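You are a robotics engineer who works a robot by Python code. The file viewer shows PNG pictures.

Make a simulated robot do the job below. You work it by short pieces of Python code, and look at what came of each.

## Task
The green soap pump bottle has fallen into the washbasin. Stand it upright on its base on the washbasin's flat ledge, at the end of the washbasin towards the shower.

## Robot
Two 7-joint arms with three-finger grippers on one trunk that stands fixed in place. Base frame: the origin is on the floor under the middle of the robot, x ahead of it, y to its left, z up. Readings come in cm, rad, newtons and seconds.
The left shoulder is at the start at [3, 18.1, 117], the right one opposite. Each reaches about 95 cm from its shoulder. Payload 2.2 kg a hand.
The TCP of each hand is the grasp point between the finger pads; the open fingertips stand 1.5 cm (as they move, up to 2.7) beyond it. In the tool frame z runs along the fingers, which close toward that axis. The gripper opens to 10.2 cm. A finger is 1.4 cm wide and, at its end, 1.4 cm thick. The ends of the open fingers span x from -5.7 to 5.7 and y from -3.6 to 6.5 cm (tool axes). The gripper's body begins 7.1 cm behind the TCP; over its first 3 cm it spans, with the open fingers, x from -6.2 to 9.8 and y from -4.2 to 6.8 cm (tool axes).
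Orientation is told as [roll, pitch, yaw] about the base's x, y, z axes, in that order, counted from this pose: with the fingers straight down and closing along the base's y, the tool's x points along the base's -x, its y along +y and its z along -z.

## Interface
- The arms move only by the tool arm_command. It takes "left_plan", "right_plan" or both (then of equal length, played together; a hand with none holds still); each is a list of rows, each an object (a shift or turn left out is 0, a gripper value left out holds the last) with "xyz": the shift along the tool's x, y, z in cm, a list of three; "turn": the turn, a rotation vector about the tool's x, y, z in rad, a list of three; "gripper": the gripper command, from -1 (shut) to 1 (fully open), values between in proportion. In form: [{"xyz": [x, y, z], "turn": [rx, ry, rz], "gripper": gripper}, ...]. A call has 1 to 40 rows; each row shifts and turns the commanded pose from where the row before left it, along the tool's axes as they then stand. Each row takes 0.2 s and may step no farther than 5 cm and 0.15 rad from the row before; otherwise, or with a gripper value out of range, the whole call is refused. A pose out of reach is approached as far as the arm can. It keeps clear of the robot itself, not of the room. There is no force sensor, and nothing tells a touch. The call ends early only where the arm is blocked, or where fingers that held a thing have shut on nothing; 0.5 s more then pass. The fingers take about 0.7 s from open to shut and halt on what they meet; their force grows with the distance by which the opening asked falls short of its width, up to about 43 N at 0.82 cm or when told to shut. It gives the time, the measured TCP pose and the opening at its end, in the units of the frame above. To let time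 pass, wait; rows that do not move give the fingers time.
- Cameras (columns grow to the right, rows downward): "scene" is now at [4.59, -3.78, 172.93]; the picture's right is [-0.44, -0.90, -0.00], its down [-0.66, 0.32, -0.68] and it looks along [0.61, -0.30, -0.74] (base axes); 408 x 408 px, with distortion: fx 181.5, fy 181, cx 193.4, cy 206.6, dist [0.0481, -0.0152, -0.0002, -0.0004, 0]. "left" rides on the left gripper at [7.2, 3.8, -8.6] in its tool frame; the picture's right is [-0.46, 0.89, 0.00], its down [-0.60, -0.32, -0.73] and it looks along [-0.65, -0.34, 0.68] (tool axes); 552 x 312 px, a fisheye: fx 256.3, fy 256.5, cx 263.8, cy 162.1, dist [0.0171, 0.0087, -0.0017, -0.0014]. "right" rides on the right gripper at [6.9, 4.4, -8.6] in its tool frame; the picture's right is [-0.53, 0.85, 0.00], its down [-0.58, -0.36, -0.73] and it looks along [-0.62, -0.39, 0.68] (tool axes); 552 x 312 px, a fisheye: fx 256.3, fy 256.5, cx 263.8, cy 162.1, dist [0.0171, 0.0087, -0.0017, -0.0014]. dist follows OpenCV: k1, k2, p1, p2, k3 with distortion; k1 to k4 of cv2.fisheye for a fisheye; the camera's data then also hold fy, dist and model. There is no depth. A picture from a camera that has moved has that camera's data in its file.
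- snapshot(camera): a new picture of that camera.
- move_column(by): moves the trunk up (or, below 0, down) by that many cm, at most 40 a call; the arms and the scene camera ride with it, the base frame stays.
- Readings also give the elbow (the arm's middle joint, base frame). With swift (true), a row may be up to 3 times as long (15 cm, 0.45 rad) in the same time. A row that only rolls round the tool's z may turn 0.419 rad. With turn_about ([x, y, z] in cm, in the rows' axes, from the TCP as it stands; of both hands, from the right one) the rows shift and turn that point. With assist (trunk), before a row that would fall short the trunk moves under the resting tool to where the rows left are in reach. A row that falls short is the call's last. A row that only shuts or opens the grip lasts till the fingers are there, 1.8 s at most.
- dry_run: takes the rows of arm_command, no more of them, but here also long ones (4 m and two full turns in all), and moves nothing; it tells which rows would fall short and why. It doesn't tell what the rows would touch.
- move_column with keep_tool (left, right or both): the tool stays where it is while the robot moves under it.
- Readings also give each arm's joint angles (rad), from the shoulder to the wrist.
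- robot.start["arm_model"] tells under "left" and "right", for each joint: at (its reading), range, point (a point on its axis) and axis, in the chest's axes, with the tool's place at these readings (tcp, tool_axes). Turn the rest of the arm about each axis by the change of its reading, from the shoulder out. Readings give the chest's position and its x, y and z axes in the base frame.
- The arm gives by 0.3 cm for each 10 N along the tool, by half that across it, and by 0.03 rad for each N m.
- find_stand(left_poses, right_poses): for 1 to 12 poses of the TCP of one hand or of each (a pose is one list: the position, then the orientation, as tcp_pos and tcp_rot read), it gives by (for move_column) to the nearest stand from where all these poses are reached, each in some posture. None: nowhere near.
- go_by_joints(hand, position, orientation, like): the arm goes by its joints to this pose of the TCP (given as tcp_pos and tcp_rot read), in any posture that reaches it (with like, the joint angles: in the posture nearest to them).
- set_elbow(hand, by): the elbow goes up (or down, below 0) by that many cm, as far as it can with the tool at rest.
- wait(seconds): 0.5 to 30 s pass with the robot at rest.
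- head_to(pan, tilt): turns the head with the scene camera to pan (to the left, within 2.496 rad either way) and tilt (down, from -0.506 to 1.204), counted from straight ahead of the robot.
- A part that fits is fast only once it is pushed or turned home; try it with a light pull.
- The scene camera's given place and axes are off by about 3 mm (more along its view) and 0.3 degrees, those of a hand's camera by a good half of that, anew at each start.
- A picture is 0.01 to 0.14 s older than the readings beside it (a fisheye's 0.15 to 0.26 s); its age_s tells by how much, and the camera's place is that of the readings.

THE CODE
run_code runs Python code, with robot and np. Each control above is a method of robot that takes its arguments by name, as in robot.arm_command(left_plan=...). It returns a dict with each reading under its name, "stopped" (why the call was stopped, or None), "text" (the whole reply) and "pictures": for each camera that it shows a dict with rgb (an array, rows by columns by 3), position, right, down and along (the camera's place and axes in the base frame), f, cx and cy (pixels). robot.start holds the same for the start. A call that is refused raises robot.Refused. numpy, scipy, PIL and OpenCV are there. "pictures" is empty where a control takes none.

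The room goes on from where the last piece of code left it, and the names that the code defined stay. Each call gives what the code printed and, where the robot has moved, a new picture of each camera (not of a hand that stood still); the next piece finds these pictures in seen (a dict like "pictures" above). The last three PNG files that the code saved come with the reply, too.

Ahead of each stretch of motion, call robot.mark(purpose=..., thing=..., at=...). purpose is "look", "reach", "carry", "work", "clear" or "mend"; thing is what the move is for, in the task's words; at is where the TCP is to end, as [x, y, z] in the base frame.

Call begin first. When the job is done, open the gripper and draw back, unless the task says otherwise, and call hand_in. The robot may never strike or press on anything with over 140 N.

Request:
begin()

```text
The code runs in /workdir/runs/start0.
clock: 0.0
left_tcp_pos: [49.4, -3.7, 112.59]
left_tcp_rot: [0.001, 0.0, 0.0]
left_width: 9.97
left_joint angles: [-0.524, 0.476, 0.23, 1.527, -0.339, 1.11, 0.707]
left_elbow: [23.63, 17.11, 147.84]
right_tcp_pos: [40.44, -50.83, 113.34]
right_tcp_rot: [0.002, 0.0, -0.001]
right_width: 9.97
right_joint angles: [0.572, 0.051, 0.232, 1.573, -0.326, 1.112, -0.452]
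right_elbow: [11.41, -35.41, 148.5]
trunk travel left (down, up): [-25.4, 28.6]
chest position: [0.35, -0.18, 116.85]
chest axes: [[1.0, 0.0, -0.0026], [0.0, 1.0, 0.0016], [0.0026, -0.0016, 1.0]]
head pan, tilt: [-0.456, 0.826]
at 0 s; pictures: scene, right, left
```

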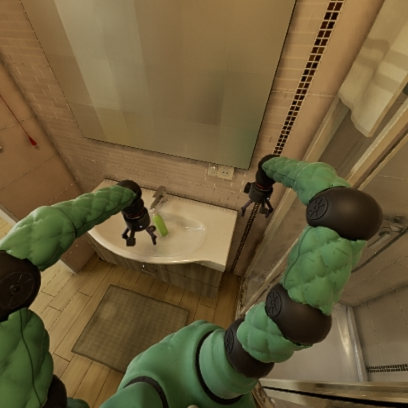

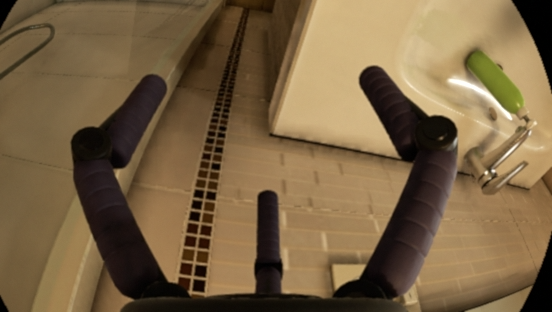

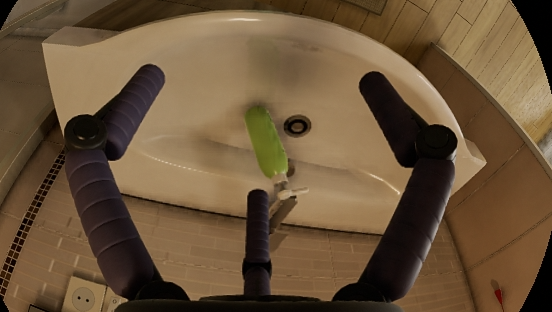

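```python
import cv2, json
from PIL import Image
s=robot.start
print(s.keys())
for k,p in s['pictures'].items():
    print(k,{a:b for a,b in p.items() if a!='rgb'})
print(s['arm_model'])
def up(p,name,box=None,f=3):
    im=Image.fromarray(p['rgb'])
    if box: im=im.crop(box)
    im.resize((int(im.width*f),int(im.height*f)),Image.BICUBIC).save(name)
P0=s['pictures']
up(P0['scene'],'s.png',(70,140,290,310),5)
up(P0['left'],'l.png',None,2.5)
up(P0['right'],'r.png',None,2.5)
```

```text
dict_keys(['stopped', 'text', 'clock', 'left_tcp_pos', 'left_tcp_rot', 'left_width', 'left_joint angles', 'left_elbow', 'right_tcp_pos', 'right_tcp_rot', 'right_width', 'right_joint angles', 'right_elbow', 'trunk travel left (down, up)', 'chest position', 'chest axes', 'head pan, tilt', 'pictures', 'arm_model'])
scene {'position': array([  4.59,  -3.78, 172.93]), 'right': array([-4.405e-01, -8.977e-01, -3.000e-04]), 'down': array([-0.6617,  0.3249, -0.6758]), 'along': array([ 0.6068, -0.2975, -0.7371]), 'f': 181.5, 'cx': 193.4, 'cy': 206.6, 'fy': 181.0, 'dist': array([ 0.0481, -0.0152, -0.0002, -0.0004,  0.    ]), 'model': 'radial', 'age_s': 0.093}
right {'position': array([ 33.47, -46.57, 122.07]), 'right': array([5.350e-01, 8.449e-01, 4.000e-04]), 'down': array([ 0.5762, -0.3652,  0.7311]), 'along': array([ 0.6179, -0.391 , -0.6822]), 'f': 256.3, 'cx': 263.8, 'cy': 162.1, 'fy': 256.5, 'dist': array([ 0.0171,  0.0087, -0.0017, -0.0014]), 'model': 'fisheye', 'age_s': 0.208}
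left {'position': array([ 42.17,   0.21, 121.09]), 'right': array([4.654e-01, 8.850e-01, 6.000e-04]), 'down': array([ 0.6045, -0.3183,  0.7303]), 'along': array([ 0.6465, -0.3395, -0.6832]), 'f': 256.3, 'cx': 263.8, 'cy': 162.1, 'fy': 256.5, 'dist': array([ 0.0171,  0.0087, -0.0017, -0.0014]), 'model': 'fisheye', 'age_s': 0.218}
{'left': {'at': [-0.52447, 0.47613, 0.23056, 1.52699, -0.33807, 1.11073, 0.70633], 'range': [[-2.25147, 2.25147], [-1.46608, 2.05949], [-0.45379, 1.65806], [0.03491, 2.56563], [-2.86234, 2.86234], [-2.00713, 2.00713], [-3.00197, 3.00197]], 'point': [[2.73, 12.54, -15.61], [2.69, 18.31, 0.11], [10.07, 20.01, 17.23], [23.06, 16.99, 30.91], [32.64, 10.48, 29.27], [48.7, -3.21, 18.93], [48.73, -3.22, 11.93]], 'axis': [[-0.0025, 0.3444, 0.9388], [0.5015, 0.8127, -0.2968], [0.5015, 0.8127, -0.2968], [0.5015, 0.8127, -0.2968], [-0.6835, 0.5825, 0.4399], [0.649, 0.7608, 0.0011], [-0.0042, 0.0022, 1.0]], 'slides': [False, False, False, False, False, False, False], 'tcp': [48.79, -3.26, -3.92], 'tool_axes': [[-1.0, 0.0, -0.0042], [0.0, 1.0, -0.0022], [0.0042, -0.0022, -1.0]]}, 'right': {'at': [0.57212, 0.05131, 0.23195, 1.57237, -0.32673, 1.11108, -0.45221], 'range': [[-2.25147, 2.25147], [-1.46608, 2.05949], [-0.45379, 1.65806], [0.03491, 2.56563], [-2.86234, 2.86234], [-2.00713, 2.00713], [-3.00197, 3.00197]], 'point': [[2.73, -12.22, -15.57], [2.69, -17.94, 0.17], [3.45, -24.81, 17.57], [10.88, -35.1, 31.84], [20.71, -41.23, 30.22], [39.7, -50.46, 19.89], [39.73, -50.47, 12.89]], 'axis': [[0.0025, 0.3414, -0.9399], [0.5407, 0.7902, 0.2884], [0.5407, 0.7902, 0.2884], [0.5407, 0.7902, 0.2884], [0.808, -0.3926, -0.4393], [0.437, 0.8994, 0.0001], [0.0044, -0.0021, -1.0]], 'slides': [False, False, False, False, False, False, False], 'tcp': [39.8, -50.5, -2.96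], 'tool_axes': [[-1.0, 0.0, -0.0044], [0.0, 1.0, -0.0021], [0.0044, -0.0021, -1.0]]}}
at 0 s; pictures: s.png, l.png, r.png
```

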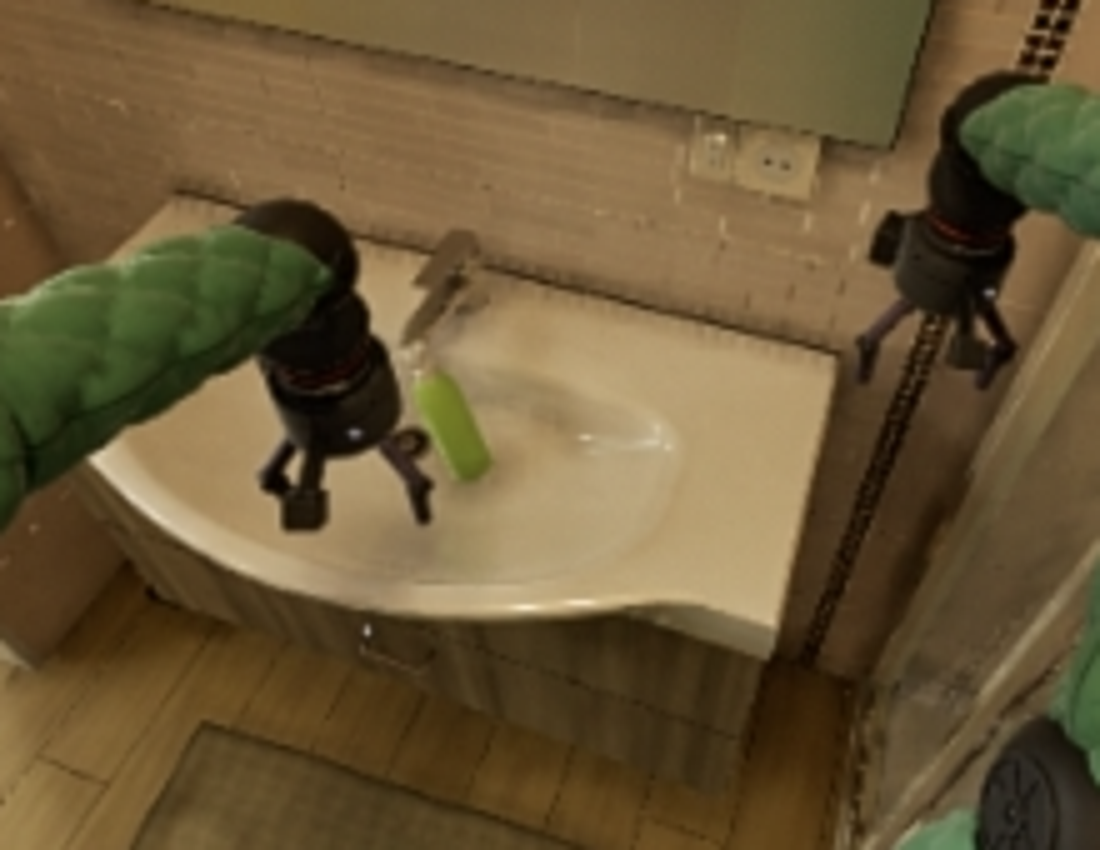

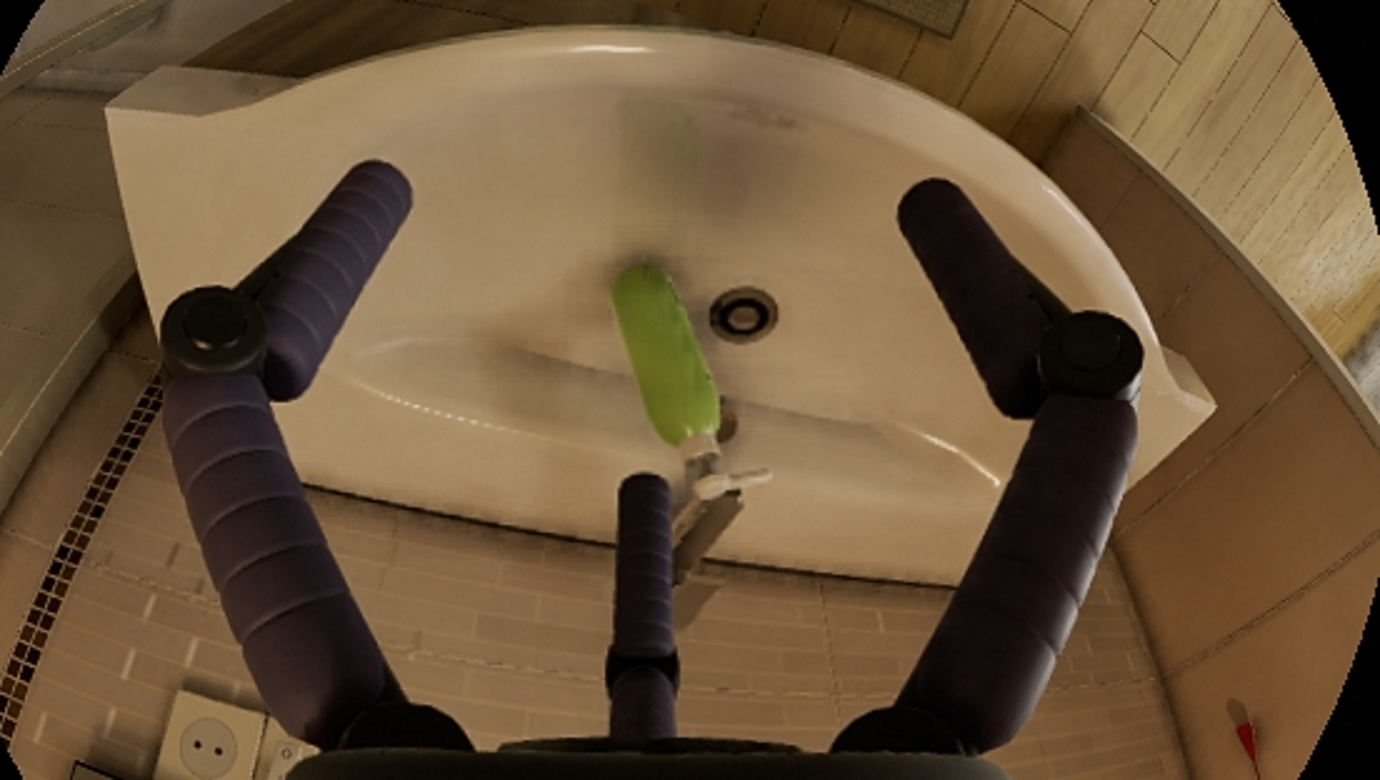

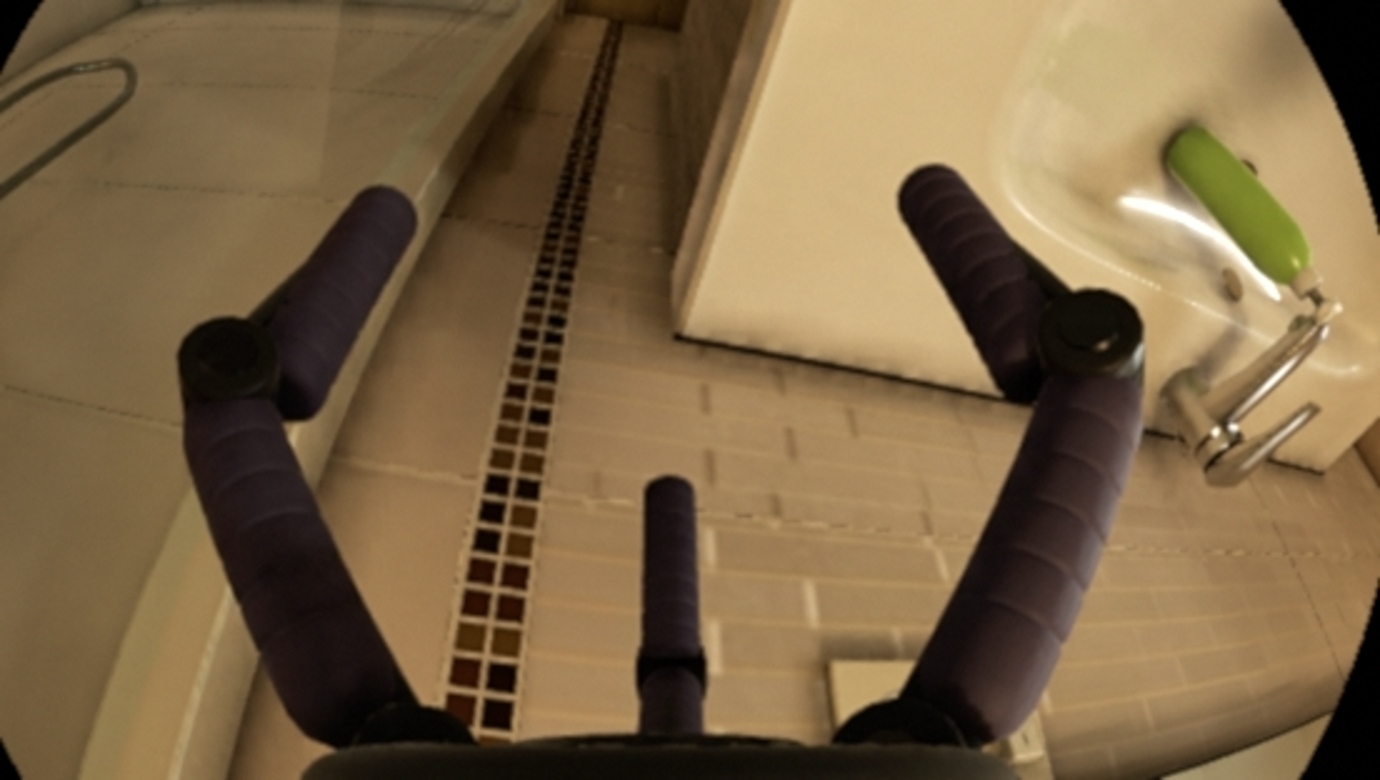

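```python
from scipy.spatial.transform import Rotation as Rot
from PIL import ImageDraw
def Kof(p): return np.array([[p['f'],0,p['cx']],[0,p['fy'],p['cy']],[0,0,1.]])
def Rc(p): return np.array([p['right'],p['down'],p['along']]).T
def ray(p,uv):
    a=np.array(uv,float).reshape(1,1,2)
    if p['model']=='fisheye':
        x=(uv[0]-p['cx'])/p['f']; y=(uv[1]-p['cy'])/p['fy']; td=np.hypot(x,y); t=td; k=p['dist']
        for i in range(30):
            t=td/(1+k[0]*t**2+k[1]*t**4+k[2]*t**6+k[3]*t**8)
        v=np.array([np.sin(t)*x/max(td,1e-9),np.sin(t)*y/max(td,1e-9),np.cos(t)])
    else:
        n=cv2.undistortPoints(a,Kof(p),np.array(p['dist'])).ravel(); v=np.array([n[0],n[1],1])
    d=Rc(p)@v
    return np.array(p['position'],float),d/np.linalg.norm(d)
def proj(p,X):
    X=np.atleast_2d(np.array(X,float)); c=(X-p['position'])@np.linalg.inv(Rc(p)).T
    if p['model']=='fisheye':
        r=np.hypot(c[:,0],c[:,1]); t=np.arctan2(r,c[:,2]); k=p['dist']
        td=t*(1+k[0]*t**2+k[1]*t**4+k[2]*t**6+k[3]*t**8)
        return np.c_[p['cx']+p['f']*td*c[:,0]/np.maximum(r,1e-9),p['cy']+p['fy']*td*c[:,1]/np.maximum(r,1e-9)]
    return cv2.projectPoints(c,np.zeros(3),np.zeros(3),Kof(p),np.array(p['dist']))[0].reshape(-1,2)
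def tri(*obs):
    A=np.zeros((3,3));b=np.zeros(3);rs=[ray(p,uv) for p,uv in obs]
    for o,d in rs:
        M=np.eye(3)-np.outer(d,d);A+=M;b+=M@o
    X=np.linalg.solve(A,b)
    return X.round(2),[round(float(np.linalg.norm(np.cross(X-o,d))),2) for o,d in rs]
def onz(p,uv,z):
    o,d=ray(p,uv); return (o+d*(z-o[2])/d[2]).round(2)
def crop(p,name,box,f=8,pts=None,step=10,gain=1.0):
    a=np.clip(p['rgb'].astype(float)*gain,0,255).astype(np.uint8)
    im=Image.fromarray(a).crop(box); im=im.resize((int(im.width*f),int(im.height*f)),Image.BICUBIC)
    d=ImageDraw.Draw(im)
    for u in range((box[0]//step+1)*step,box[2],step):
        x=(u-box[0]+.5)*f; d.line([x,0,x,8],fill='cyan'); d.text((x-8,10),str(u),fill='cyan')
        for v in range((box[1]//step+1)*step,box[3],step):
            y=(v-box[1]+.5)*f; d.ellipse([x-1,y-1,x+1,y+1],fill='cyan')
    for v in range((box[1]//step+1)*step,box[3],step):
        y=(v-box[1]+.5)*f; d.line([0,y,8,y],fill='cyan'); d.text((10,y-5),str(v),fill='cyan')
    if pts is not None:
        for u,v in pts:
            x=(u-box[0]+.5)*f;y=(v-box[1]+.5)*f; d.ellipse([x-1.5,y-1.5,x+1.5,y+1.5],fill='red')
    im.save(name)
crop(P0['scene'],'s.png',(135,178,190,245),16)
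crop(P0['left'],'l.png',(225,90,335,255),7)
crop(P0['right'],'r.png',(445,35,552,205),7)
```

```text
at 0 s; pictures: s.png, l.png, r.png
```

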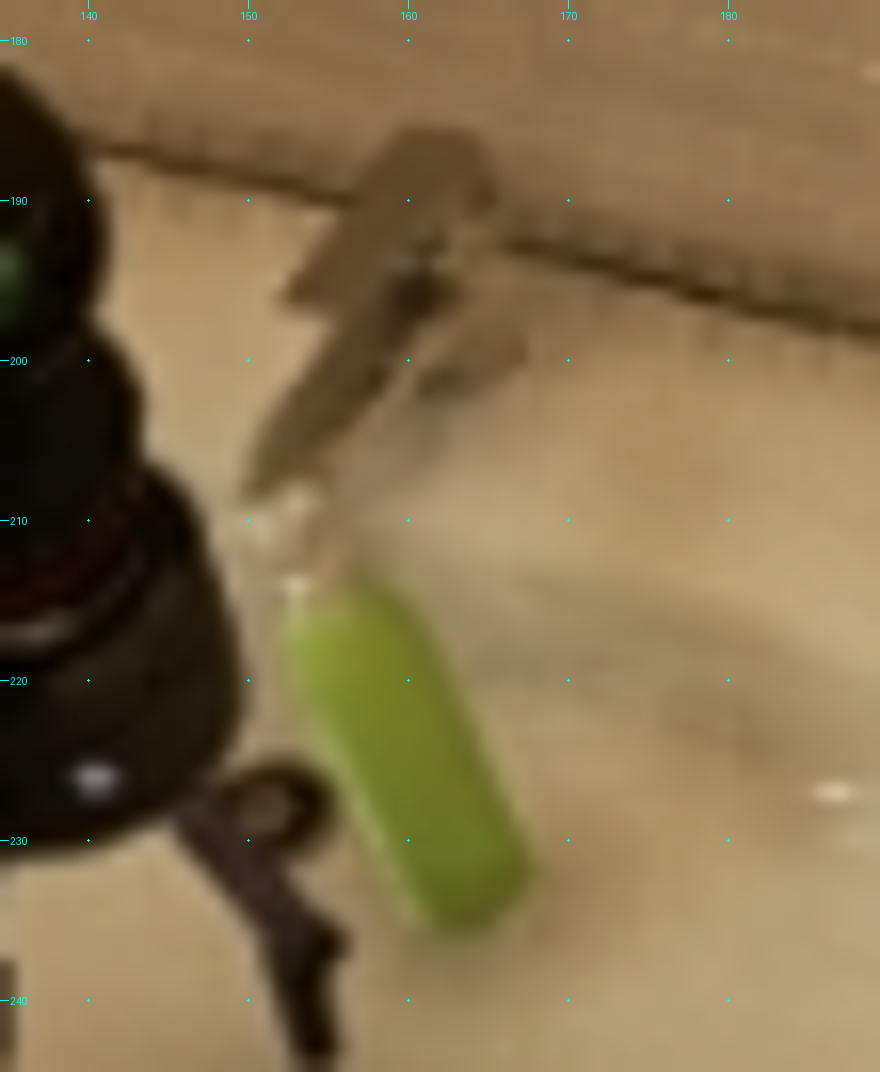

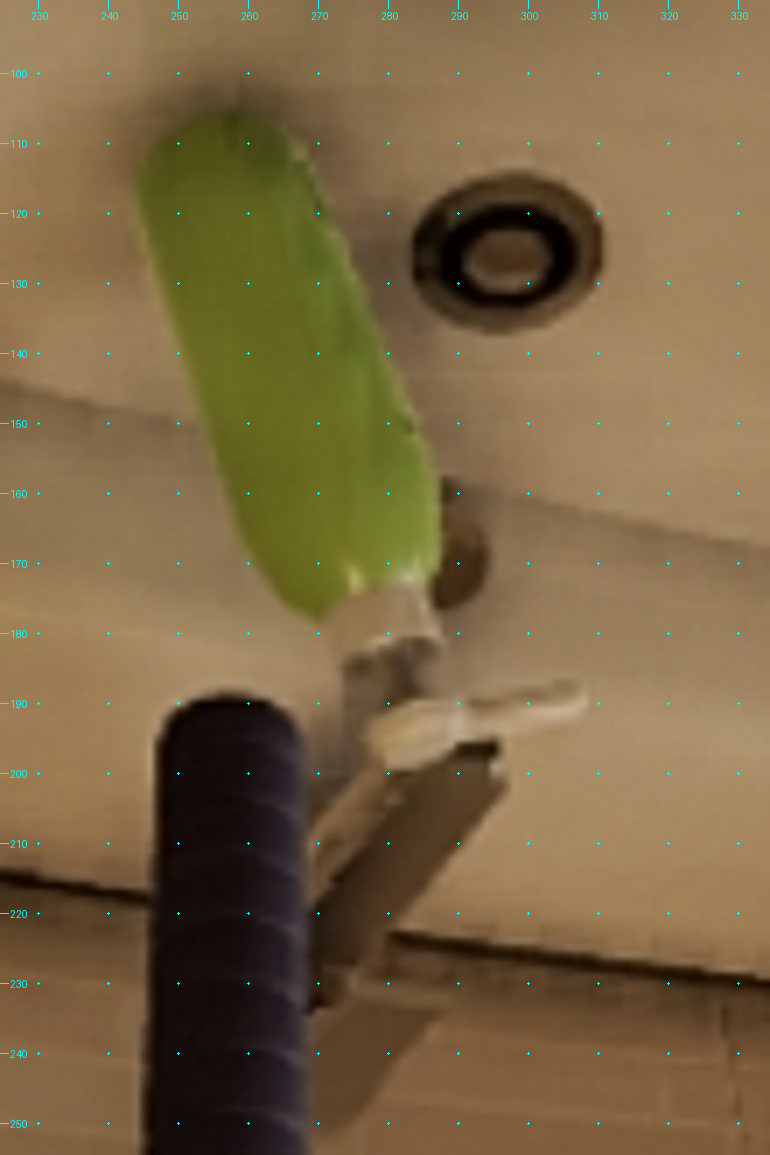

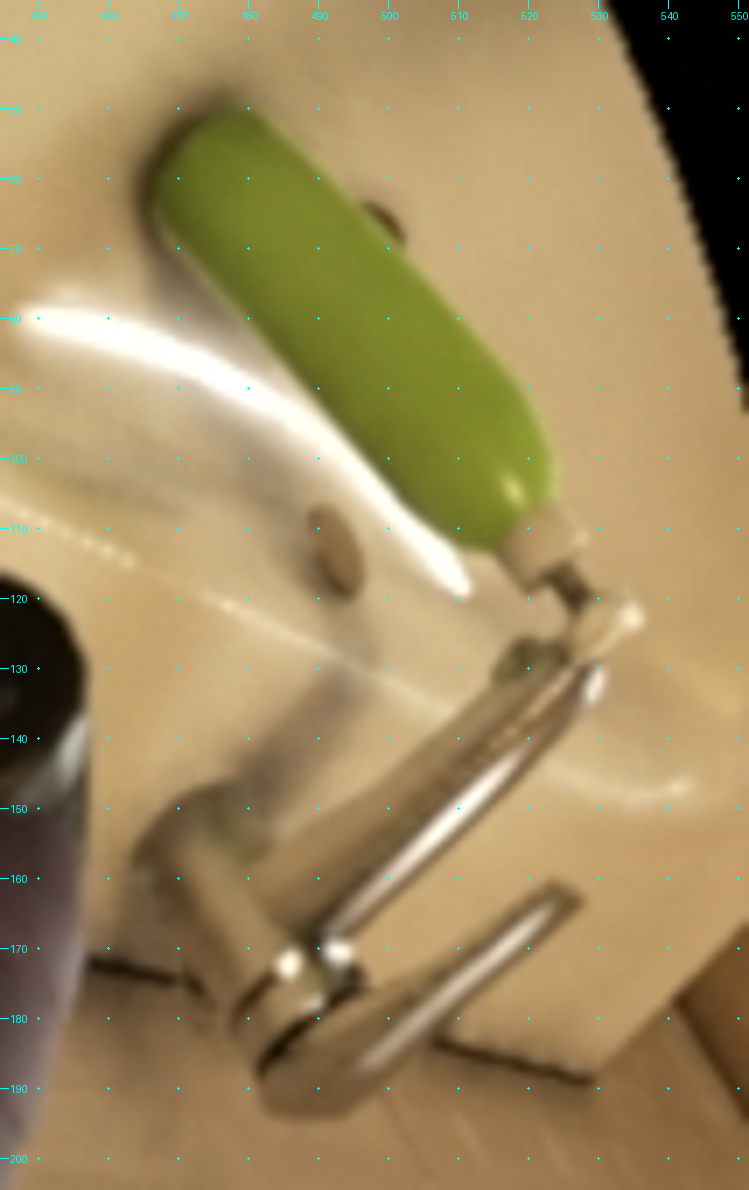

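```python
S,L,R=P0['scene'],P0['left'],P0['right']
print('base',tri((S,(163.7,232.5)),(L,(256,115)),(R,(474,58))))
print('collar',tri((S,(154.6,213.5)),(L,(279,178)),(R,(522,112.5))))
print('head',tri((S,(153,209)),(L,(284,194.5)),(R,(530,124))))
print('drain',tri((S,(151.5,228)),(L,(297,126))))
print('lever tip',tri((S,(154,196.5)),(L,(282,233)),(R,(525.5,162))))
print('spout tip',tri((S,(152,207.5)),(L,(290,197)),(R,(529,131))))
print('overflow',tri((L,(287.5,169.5)),(R,(492.5,113.3))))
print('back right corner',tri((S,(237,210.5)),(R,(271,134))))
print('front right corner',tri((S,(225,265)),(L,(42,43))))
print('back left',tri((S,(105,178)),(R,(529,189))))
crop(P0['scene'],'s.png',(170,195,250,280),12)
crop(P0['left'],'l.png',(20,10,180,210),5)
crop(P0['right'],'r.png',(250,0,450,180),6)
```

```text
base (array([ 69.85, -15.76,  78.45]), [0.81, 0.53, 0.29])
collar (array([ 74.75, -13.57,  92.81]), [0.6, 0.68, 0.12])
head (array([ 75.86, -13.35,  95.58]), [0.66, 0.51, 0.21])
drain (array([ 78.74, -10.08,  75.8 ]), [0.64, 0.64])
lever tip (array([ 81.3 , -16.38,  99.65]), [0.49, 0.39, 0.2])
spout tip (array([ 77.72, -13.12,  95.32]), [0.52, 0.71, 0.28])
overflow (array([ 81.78, -14.7 ,  84.27]), [0.19, 0.19])
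back right corner (array([ 60.81, -62.24,  85.8 ]), [0.21, 0.21])
front right corner (array([ 32.57, -34.47,  88.44]), [0.26, 0.26])
back left (array([127.42,   7.49,  88.6 ]), [0.2, 0.2])
at 0 s; pictures: s.png, l.png, r.png
```

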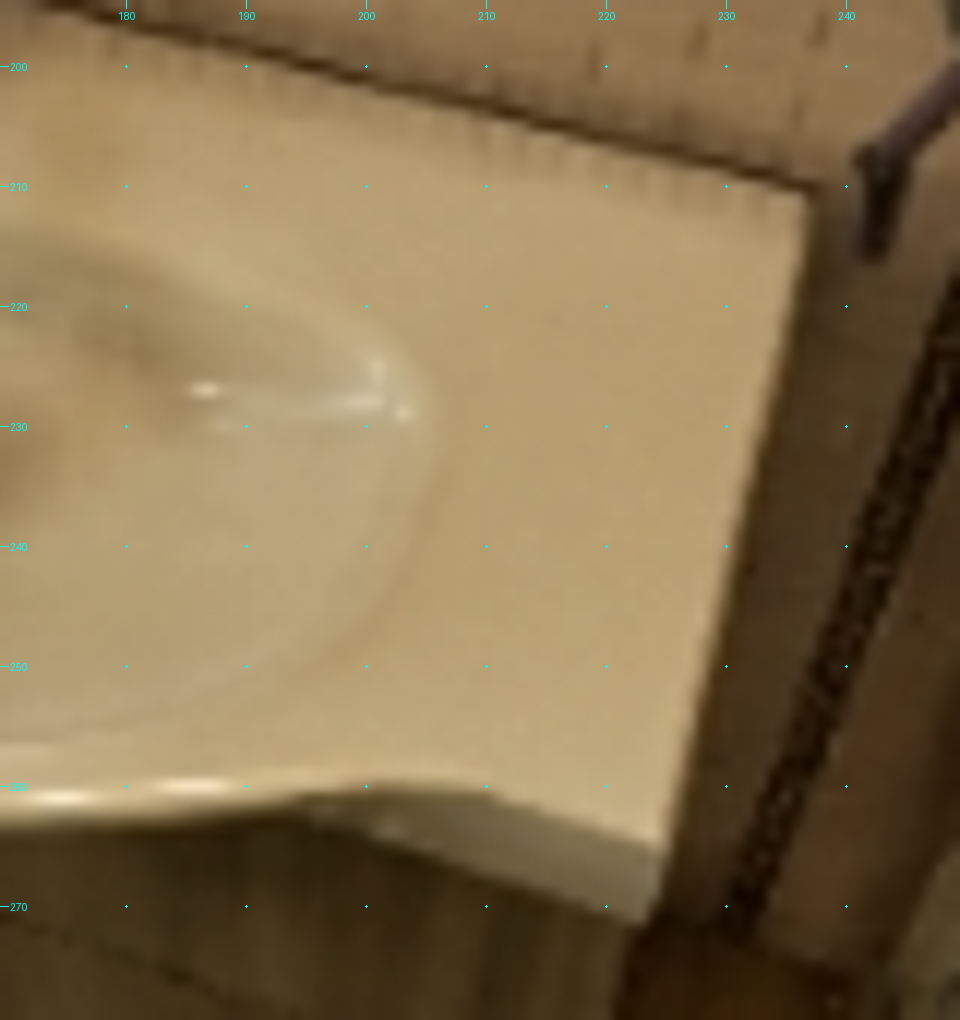

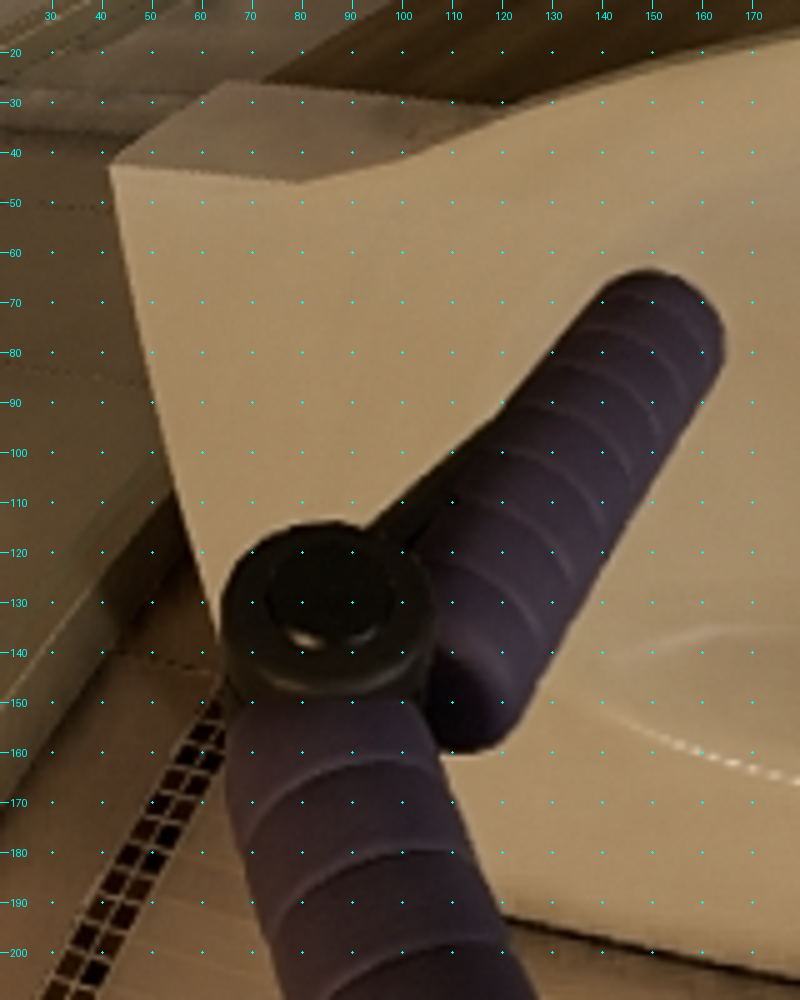

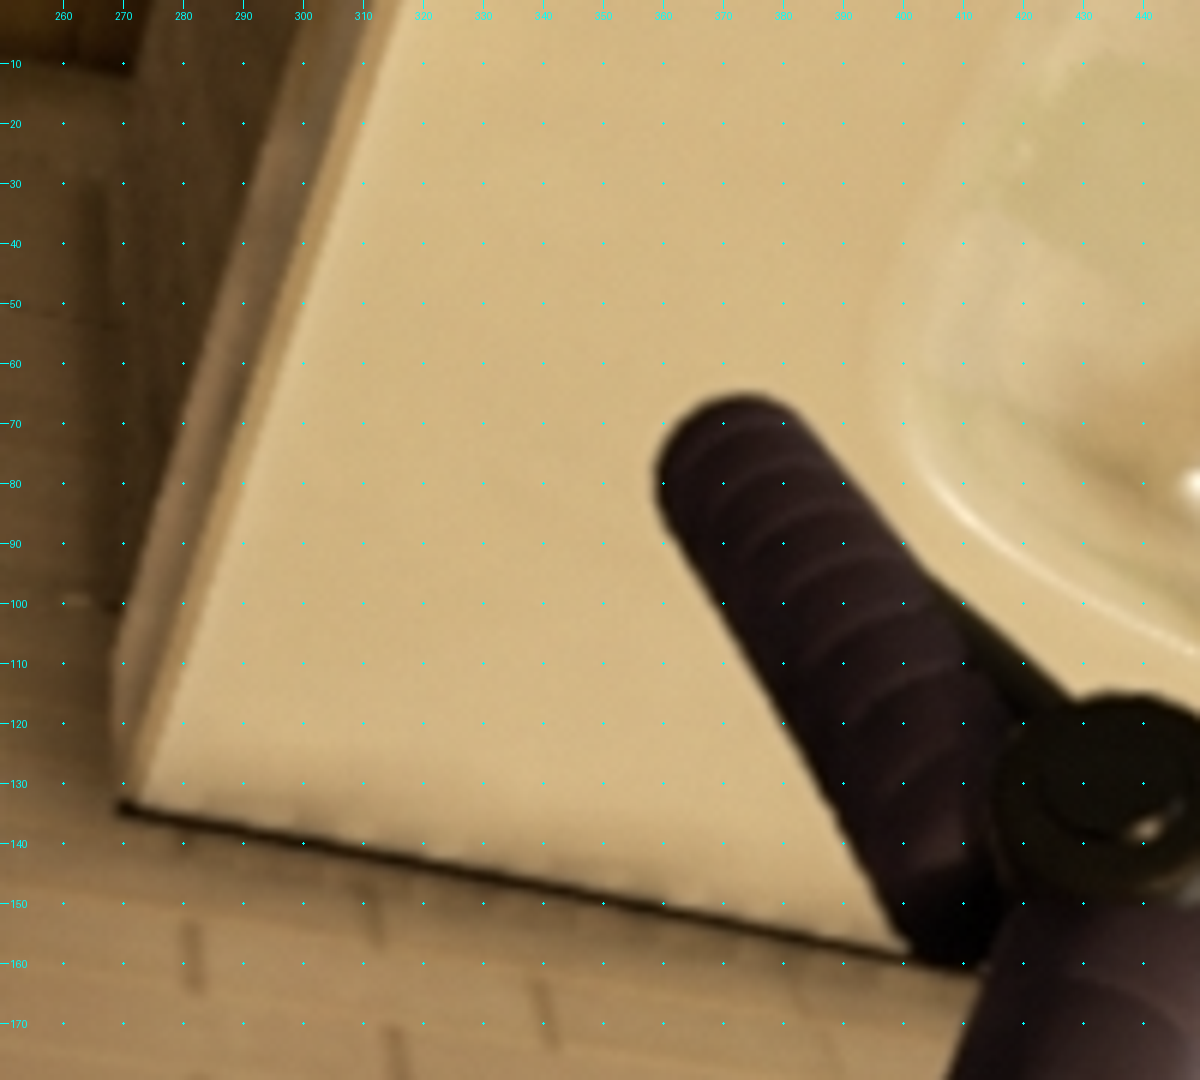

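```python
def ortho(p,z,xr=(20,135),yr=(-75,50),sc=6):
    xs=np.arange(xr[1],xr[0],-1/sc); ys=np.arange(yr[1],yr[0],-1/sc)
    Y,X=np.meshgrid(ys,xs)
    uv=proj(p,np.c_[X.ravel(),Y.ravel(),np.full(X.size,z)]).astype(np.float32)
    im=cv2.remap(p['rgb'],uv[:,0].reshape(X.shape),uv[:,1].reshape(X.shape),cv2.INTER_CUBIC)
    im=Image.fromarray(im);d=ImageDraw.Draw(im)
    for x in range(int(np.ceil(xr[0]/10))*10,xr[1],10):
        for y in range(int(np.ceil(yr[0]/10))*10,yr[1],10):
            u=(yr[1]-y)*sc;v=(xr[1]-x)*sc;d.ellipse([u-1,v-1,u+1,v+1],fill='cyan')
            if x==int(np.ceil(xr[0]/10))*10+10: d.text((u-6,2),str(y),fill='cyan')
        d.text((2,v-5),str(x),fill='cyan')
    return im
for k,p in zip('slr',(S,L,R)): ortho(p,87.5,sc=8).save(k+'.png')
```

```text
at 0 s; pictures: s.png, l.png, r.png
```

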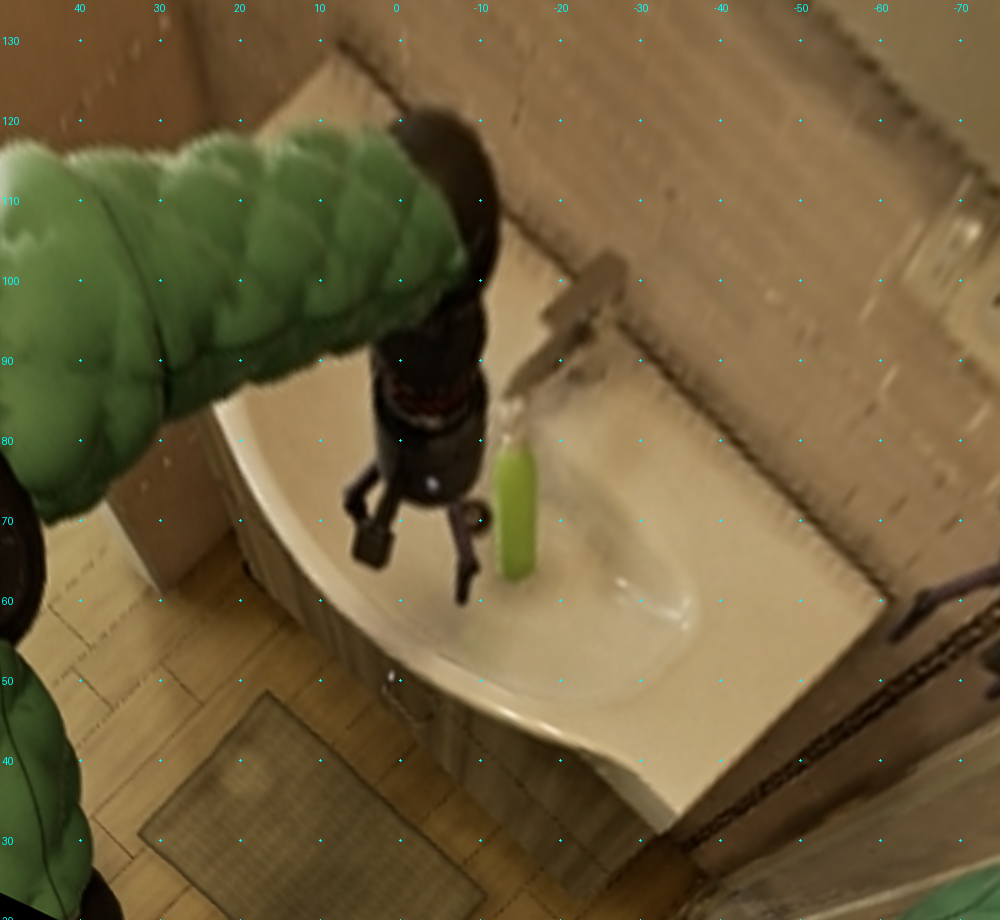

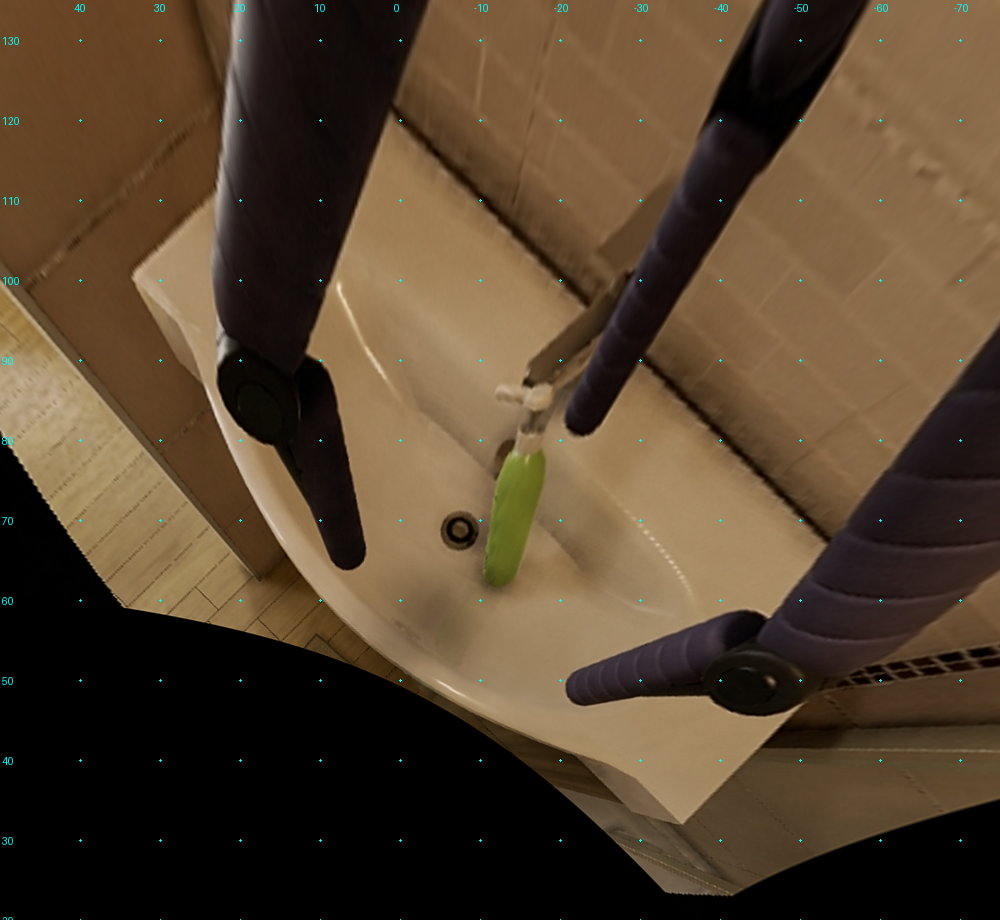

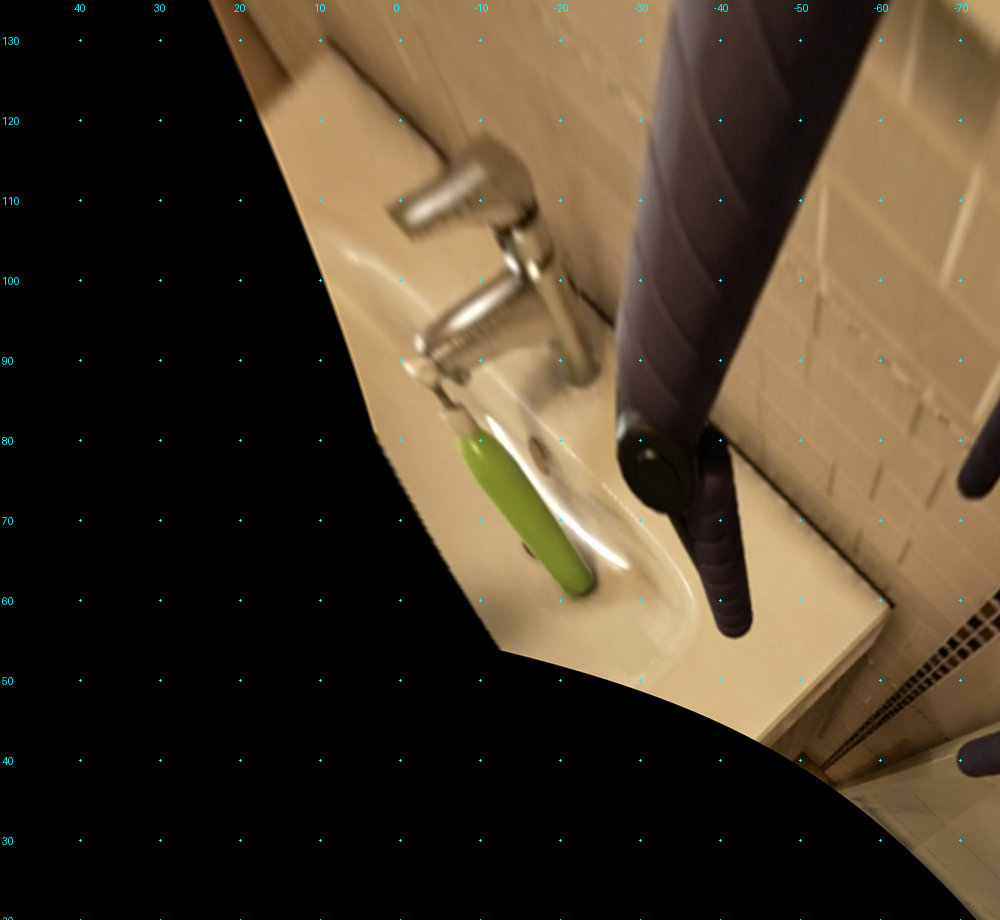

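```python
def snap(cam,n=4):
    ps=[robot.snapshot(camera=cam)['pictures'][cam] for i in range(n)]
    p=dict(ps[-1]); p['rgb']=np.mean([q['rgb'] for q in ps],0).round().astype(np.uint8); return p
S,L,R=snap('scene'),snap('left'),snap('right')
for p in (S,L,R): print(p['position'],p['along'])
def green(p):
    a=p['rgb'].astype(float); return (a[...,1]-0.55*a[...,0]-0.45*a[...,2])/(a.sum(2)/3+20)
def contour(p,th=None,f=6):
    g=green(p); gi=cv2.resize(g,None,fx=f,fy=f,interpolation=cv2.INTER_CUBIC)
    return gi
fig=[]
for p,b in ((S,(140,200,180,245)),(L,(230,95,300,190)),(R,(455,40,535,125))):
    g=green(p)[b[1]:b[3],b[0]:b[2]]; print(np.percentile(g,[5,30,50,80,90,99]).round(2))
    fig.append(cv2.resize(np.clip(g*500,0,255).astype(np.uint8),(int(600*g.shape[1]/g.shape[0]),600),interpolation=cv2.INTER_CUBIC))
Image.fromarray(np.hstack(fig)).save('g.png')
crop(L,'l.png',(230,95,320,210),10,gain=1.4)
crop(S,'s.png',(200,0,408,408),3,step=20,gain=1.3)
```

```text
[  4.59  -3.78 172.93] [ 0.6068 -0.2975 -0.7371]
[ 42.17   0.21 121.09] [ 0.6465 -0.3395 -0.6832]
[ 33.47 -46.57 122.07] [ 0.6179 -0.391  -0.6822]
[-0.03  0.03  0.03  0.05  0.19  0.38]
[-0.01  0.01  0.01  0.33  0.35  0.37]
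[0.02 0.03 0.03 0.29 0.37 0.39]
at 0 s; pictures: g.png, l.png, s.png
```

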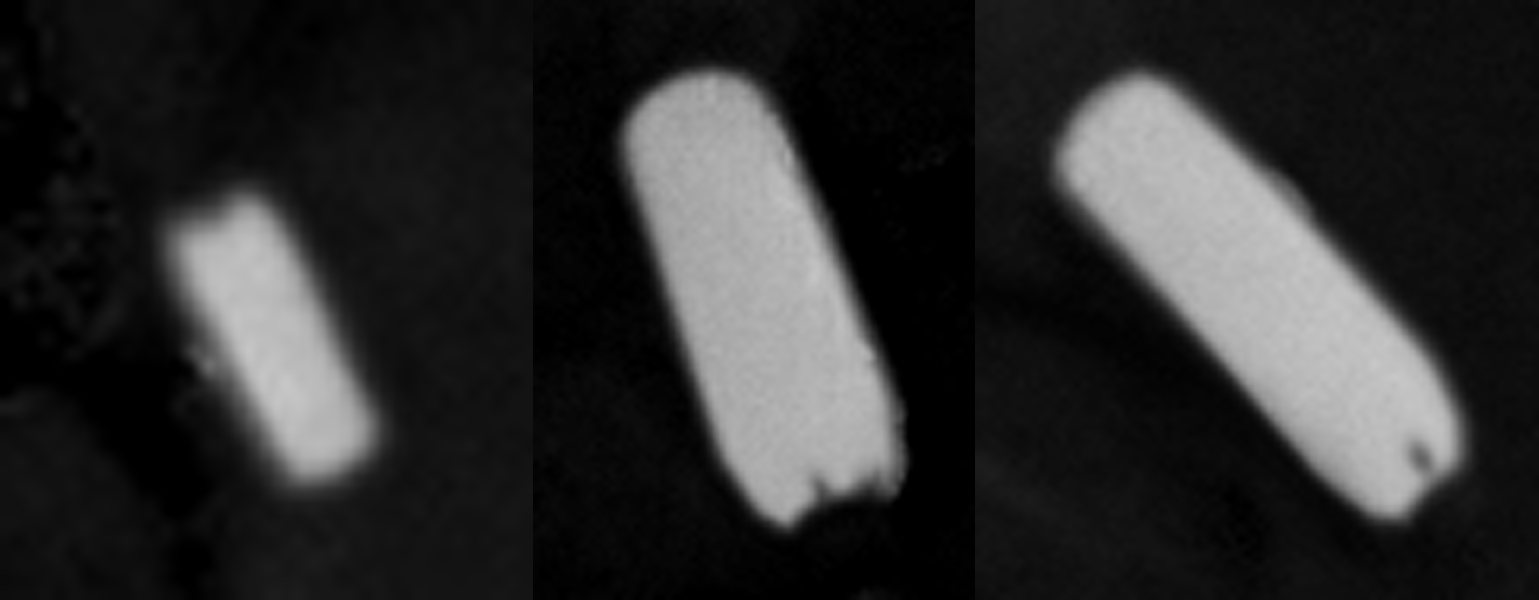

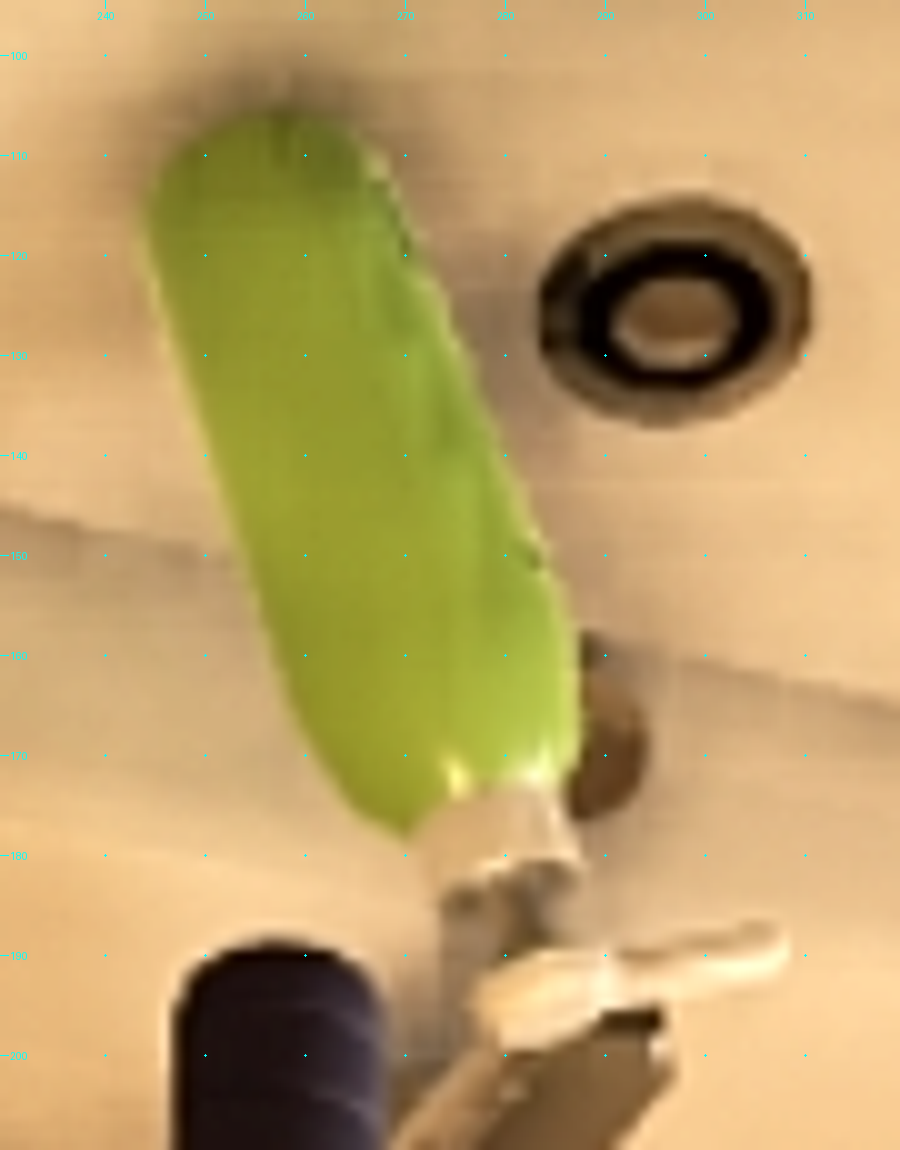

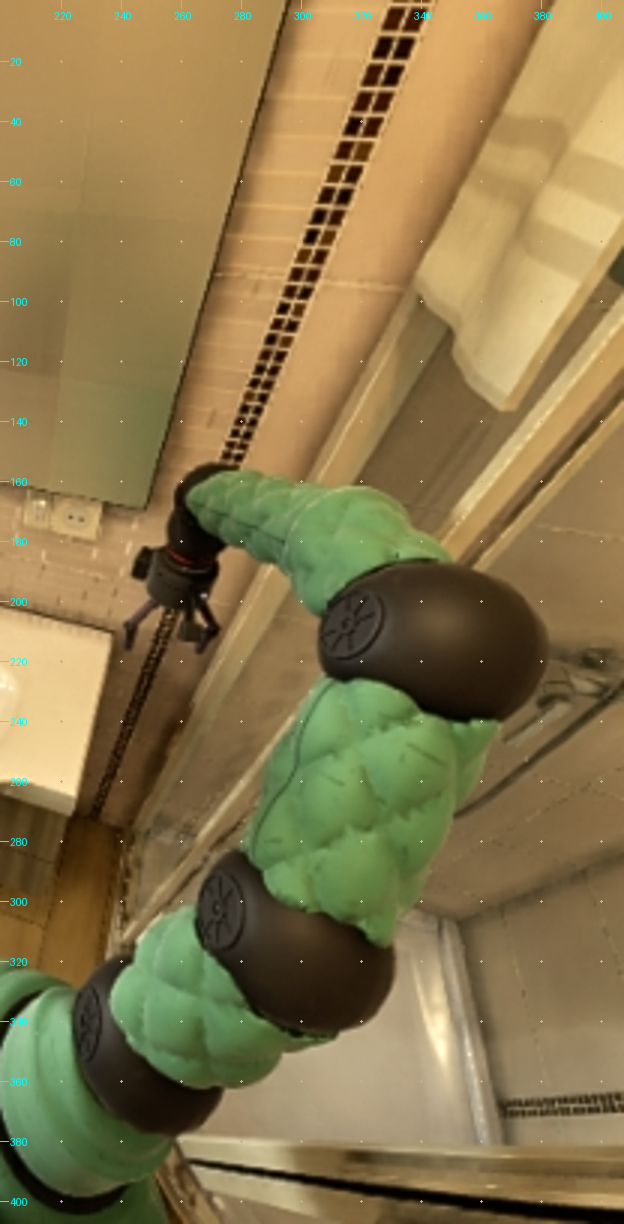

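```python
from scipy.optimize import least_squares
from scipy.spatial import ConvexHull
def outline(p,b,th=0.19,f=6):
    g=green(p)[b[1]:b[3],b[0]:b[2]]; gi=cv2.resize(g,None,fx=f,fy=f,interpolation=cv2.INTER_CUBIC)
    cs,_=cv2.findContours((gi>th).astype(np.uint8),cv2.RETR_EXTERNAL,cv2.CHAIN_APPROX_NONE)
    c=max(cs,key=cv2.contourArea)[:,0,:].astype(float)
    return ((c+.5)/f-.5+[b[0],b[1]])[::f]
oS=outline(S,(140,200,180,245)); oL=outline(L,(230,95,300,190),0.16); oR=outline(R,(455,40,535,125))
oS=oS[np.hypot(*(oS-[154.6,213.5]).T)>3.5]; oL=oL[np.hypot(*(oL-[279,178]).T)>10]; oR=oR[np.hypot(*(oR-[522,112.5]).T)>7]
def pert(p,e):
    q=dict(p); Q=Rot.from_rotvec(e[3:]).as_matrix(); q['position']=p['position']+e[:3]
    for k in('right','down','along'): q[k]=Q@p[k]
    return q
ang=np.linspace(0,2*np.pi,72,endpoint=False)
def bottle_pts(x):
    B=x[:3]; Q=Rot.from_rotvec([x[3],x[4],0]).as_matrix(); r,ec,es,h1,h2=x[5:10]
    prof=[(0,r-0.45),(0.15,r-0.18),(0.5,r),(h1,r)]+[(h1+(h2-h1)*np.sin(t),1.1+(r-1.1)*np.cos(t)) for t in np.linspace(.2,1.57,7)]
    E=np.array([[1+ec,es],[es,1-ec]])
    c=np.c_[np.cos(ang),np.sin(ang)]@E
    P=np.vstack([np.c_[c*rr,np.full(len(ang),h)] for h,rr in prof])
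    return P@Q.T+B
def sil_res(p,P,o):
    H=ConvexHull(proj(p,P)); return (o@H.equations[:,:2].T+H.equations[:,2]).max(1)
sig=np.r_[[.25]*3,[.004]*3,[.13]*3,[.0025]*3,[.13]*3,[.0025]*3]
def fres(x,we):
    P=bottle_pts(x); e=x[10:]
    r=[sil_res(pert(p,e[6*i:6*i+6]),P,o)/1.0 for i,(p,o) in enumerate(((S,oS),(L,oL),(R,oR)))]
    return np.r_[np.concatenate(r),e/sig,x[6:8]*we]
x0=np.r_[69.8,-15.8,78,-.15,.33,2.5,0,0,11,14.5,np.zeros(18)]
for we in (1,1000):
    f=least_squares(fres,x0,args=(we,),x_scale=np.r_[[1]*3,.1,.1,1,.1,.1,1,1,sig]); xb=f.x
    print(xb[:10].round(3),f.cost,(xb[10:]/sig).round(1),Rot.from_rotvec([xb[3],xb[4],0]).apply([0,0,1]))
U=np.array([.7071,.7071,0]);N=np.array([.7071,-.7071,0])
for uv in ((239,277),(237,315),(255,382)):
    X=onz(S,uv,0);print(X,X@U,X@N)
def onplane(p,uv,n,c):
    o,d=ray(p,uv); return o+d*(c-o@n)/(d@n)
for p,uv in ((S,(300,160)),(S,(338,92)),(R,(130,180)),(S,(249,168)),(S,(225,172))):
    X=onplane(p,uv,N,86);print(X.round(1),X@U)
```

```text
[ 6.9256e+01 -1.5866e+01  7.8212e+01 -1.4900e-01  3.3400e-01  2.5870e+00
  1.2000e-02  3.3000e-02  1.1025e+01  1.4877e+01] 19.472879771304218 [-0.7 -0.1 -0.4 -0.1  1.4 -0.2  0.7 -0.1  0.2 -0.  -0.6  0.1 -0.3  0.2
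 -0.   0.   0.3  0.3] [0.32624664 0.14557865 0.93400749]
[ 69.128 -15.811  78.366  -0.151   0.339   2.552  -0.      0.     10.987
  14.836] 25.91540871345822 [-0.7 -0.1 -0.4 -0.1  1.4 -0.2  1.1 -0.2 -0.4  0.1 -0.6  0.2 -0.8  0.2
  0.6  0.5  0.1  0.7] [0.33102738 0.14797051 0.93194721]
[ 46.54 -72.39   0.  ] -18.278534999999998 84.09540299999999
[ 21.76 -52.27   0.  ] -21.573621 52.346613
[-15.53 -40.07   0.  ] -39.31476 17.352234
[ 46.1 -75.5 127.7] -20.82034085126175
[ 45.5 -76.1 153.3] -21.686090926896036
[ 45.2 -76.4 101.4] -22.047861535686092
[ 60.  -61.6 119.2] -1.1419649523109212
[ 68.  -53.6 114.1] 10.221496723844444
at 0 s; pictures: none, as the robot has not moved
```

```python
R0=np.diag([-1.,1,-1])
def Rof(rpy): return Rot.from_euler('xyz',rpy).as_matrix()@R0
def rpyof(M): return Rot.from_matrix(M@R0.T).as_euler('xyz')
pL=np.array(s['left_tcp_pos']);ML=Rof(s['left_tcp_rot'])
for nm,uv in dict(tip=(371,72),tipin=(360,86),tipout=(386,77),padend_in=(397,160),padend=(408,166),joint=(436,140),jout=(457,140),prox_in=(410,190),prox_out=(450,195),root_in=(363,280),root_out=(412,285),root=(360,295)).items():
    X=onplane(L,uv,ML[:,0],pL@ML[:,0]); print(nm,((X-pL)@ML).round(2))
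print('cam in tool',(L['position']-pL)@ML)
crop(S,'s.png',(105,170,175,255),12,gain=1.8)
crop(S,'r.png',(230,145,290,225),12,gain=1.8)
crop(L,'l.png',(330,50,480,312),4,gain=2.2)
```

```text
tip [-0.    6.13  2.65]
tipin [-0.    5.27  1.84]
tipout [-0.    6.62  1.8 ]
padend_in [-0.    5.24 -2.99]
padend [-0.    5.51 -3.38]
joint [-0.    6.87 -2.75]
jout [-0.    7.57 -3.07]
prox_in [-0.    5.25 -4.28]
prox_out [-0.    6.37 -4.92]
root_in [-0.    3.19 -6.61]
root_out [-0.    4.46 -7.11]
root [-0.    3.04 -7.02]
cam in tool [ 7.23        3.91849804 -8.49608575]
at 0 s; pictures: s.png, r.png, l.png
```

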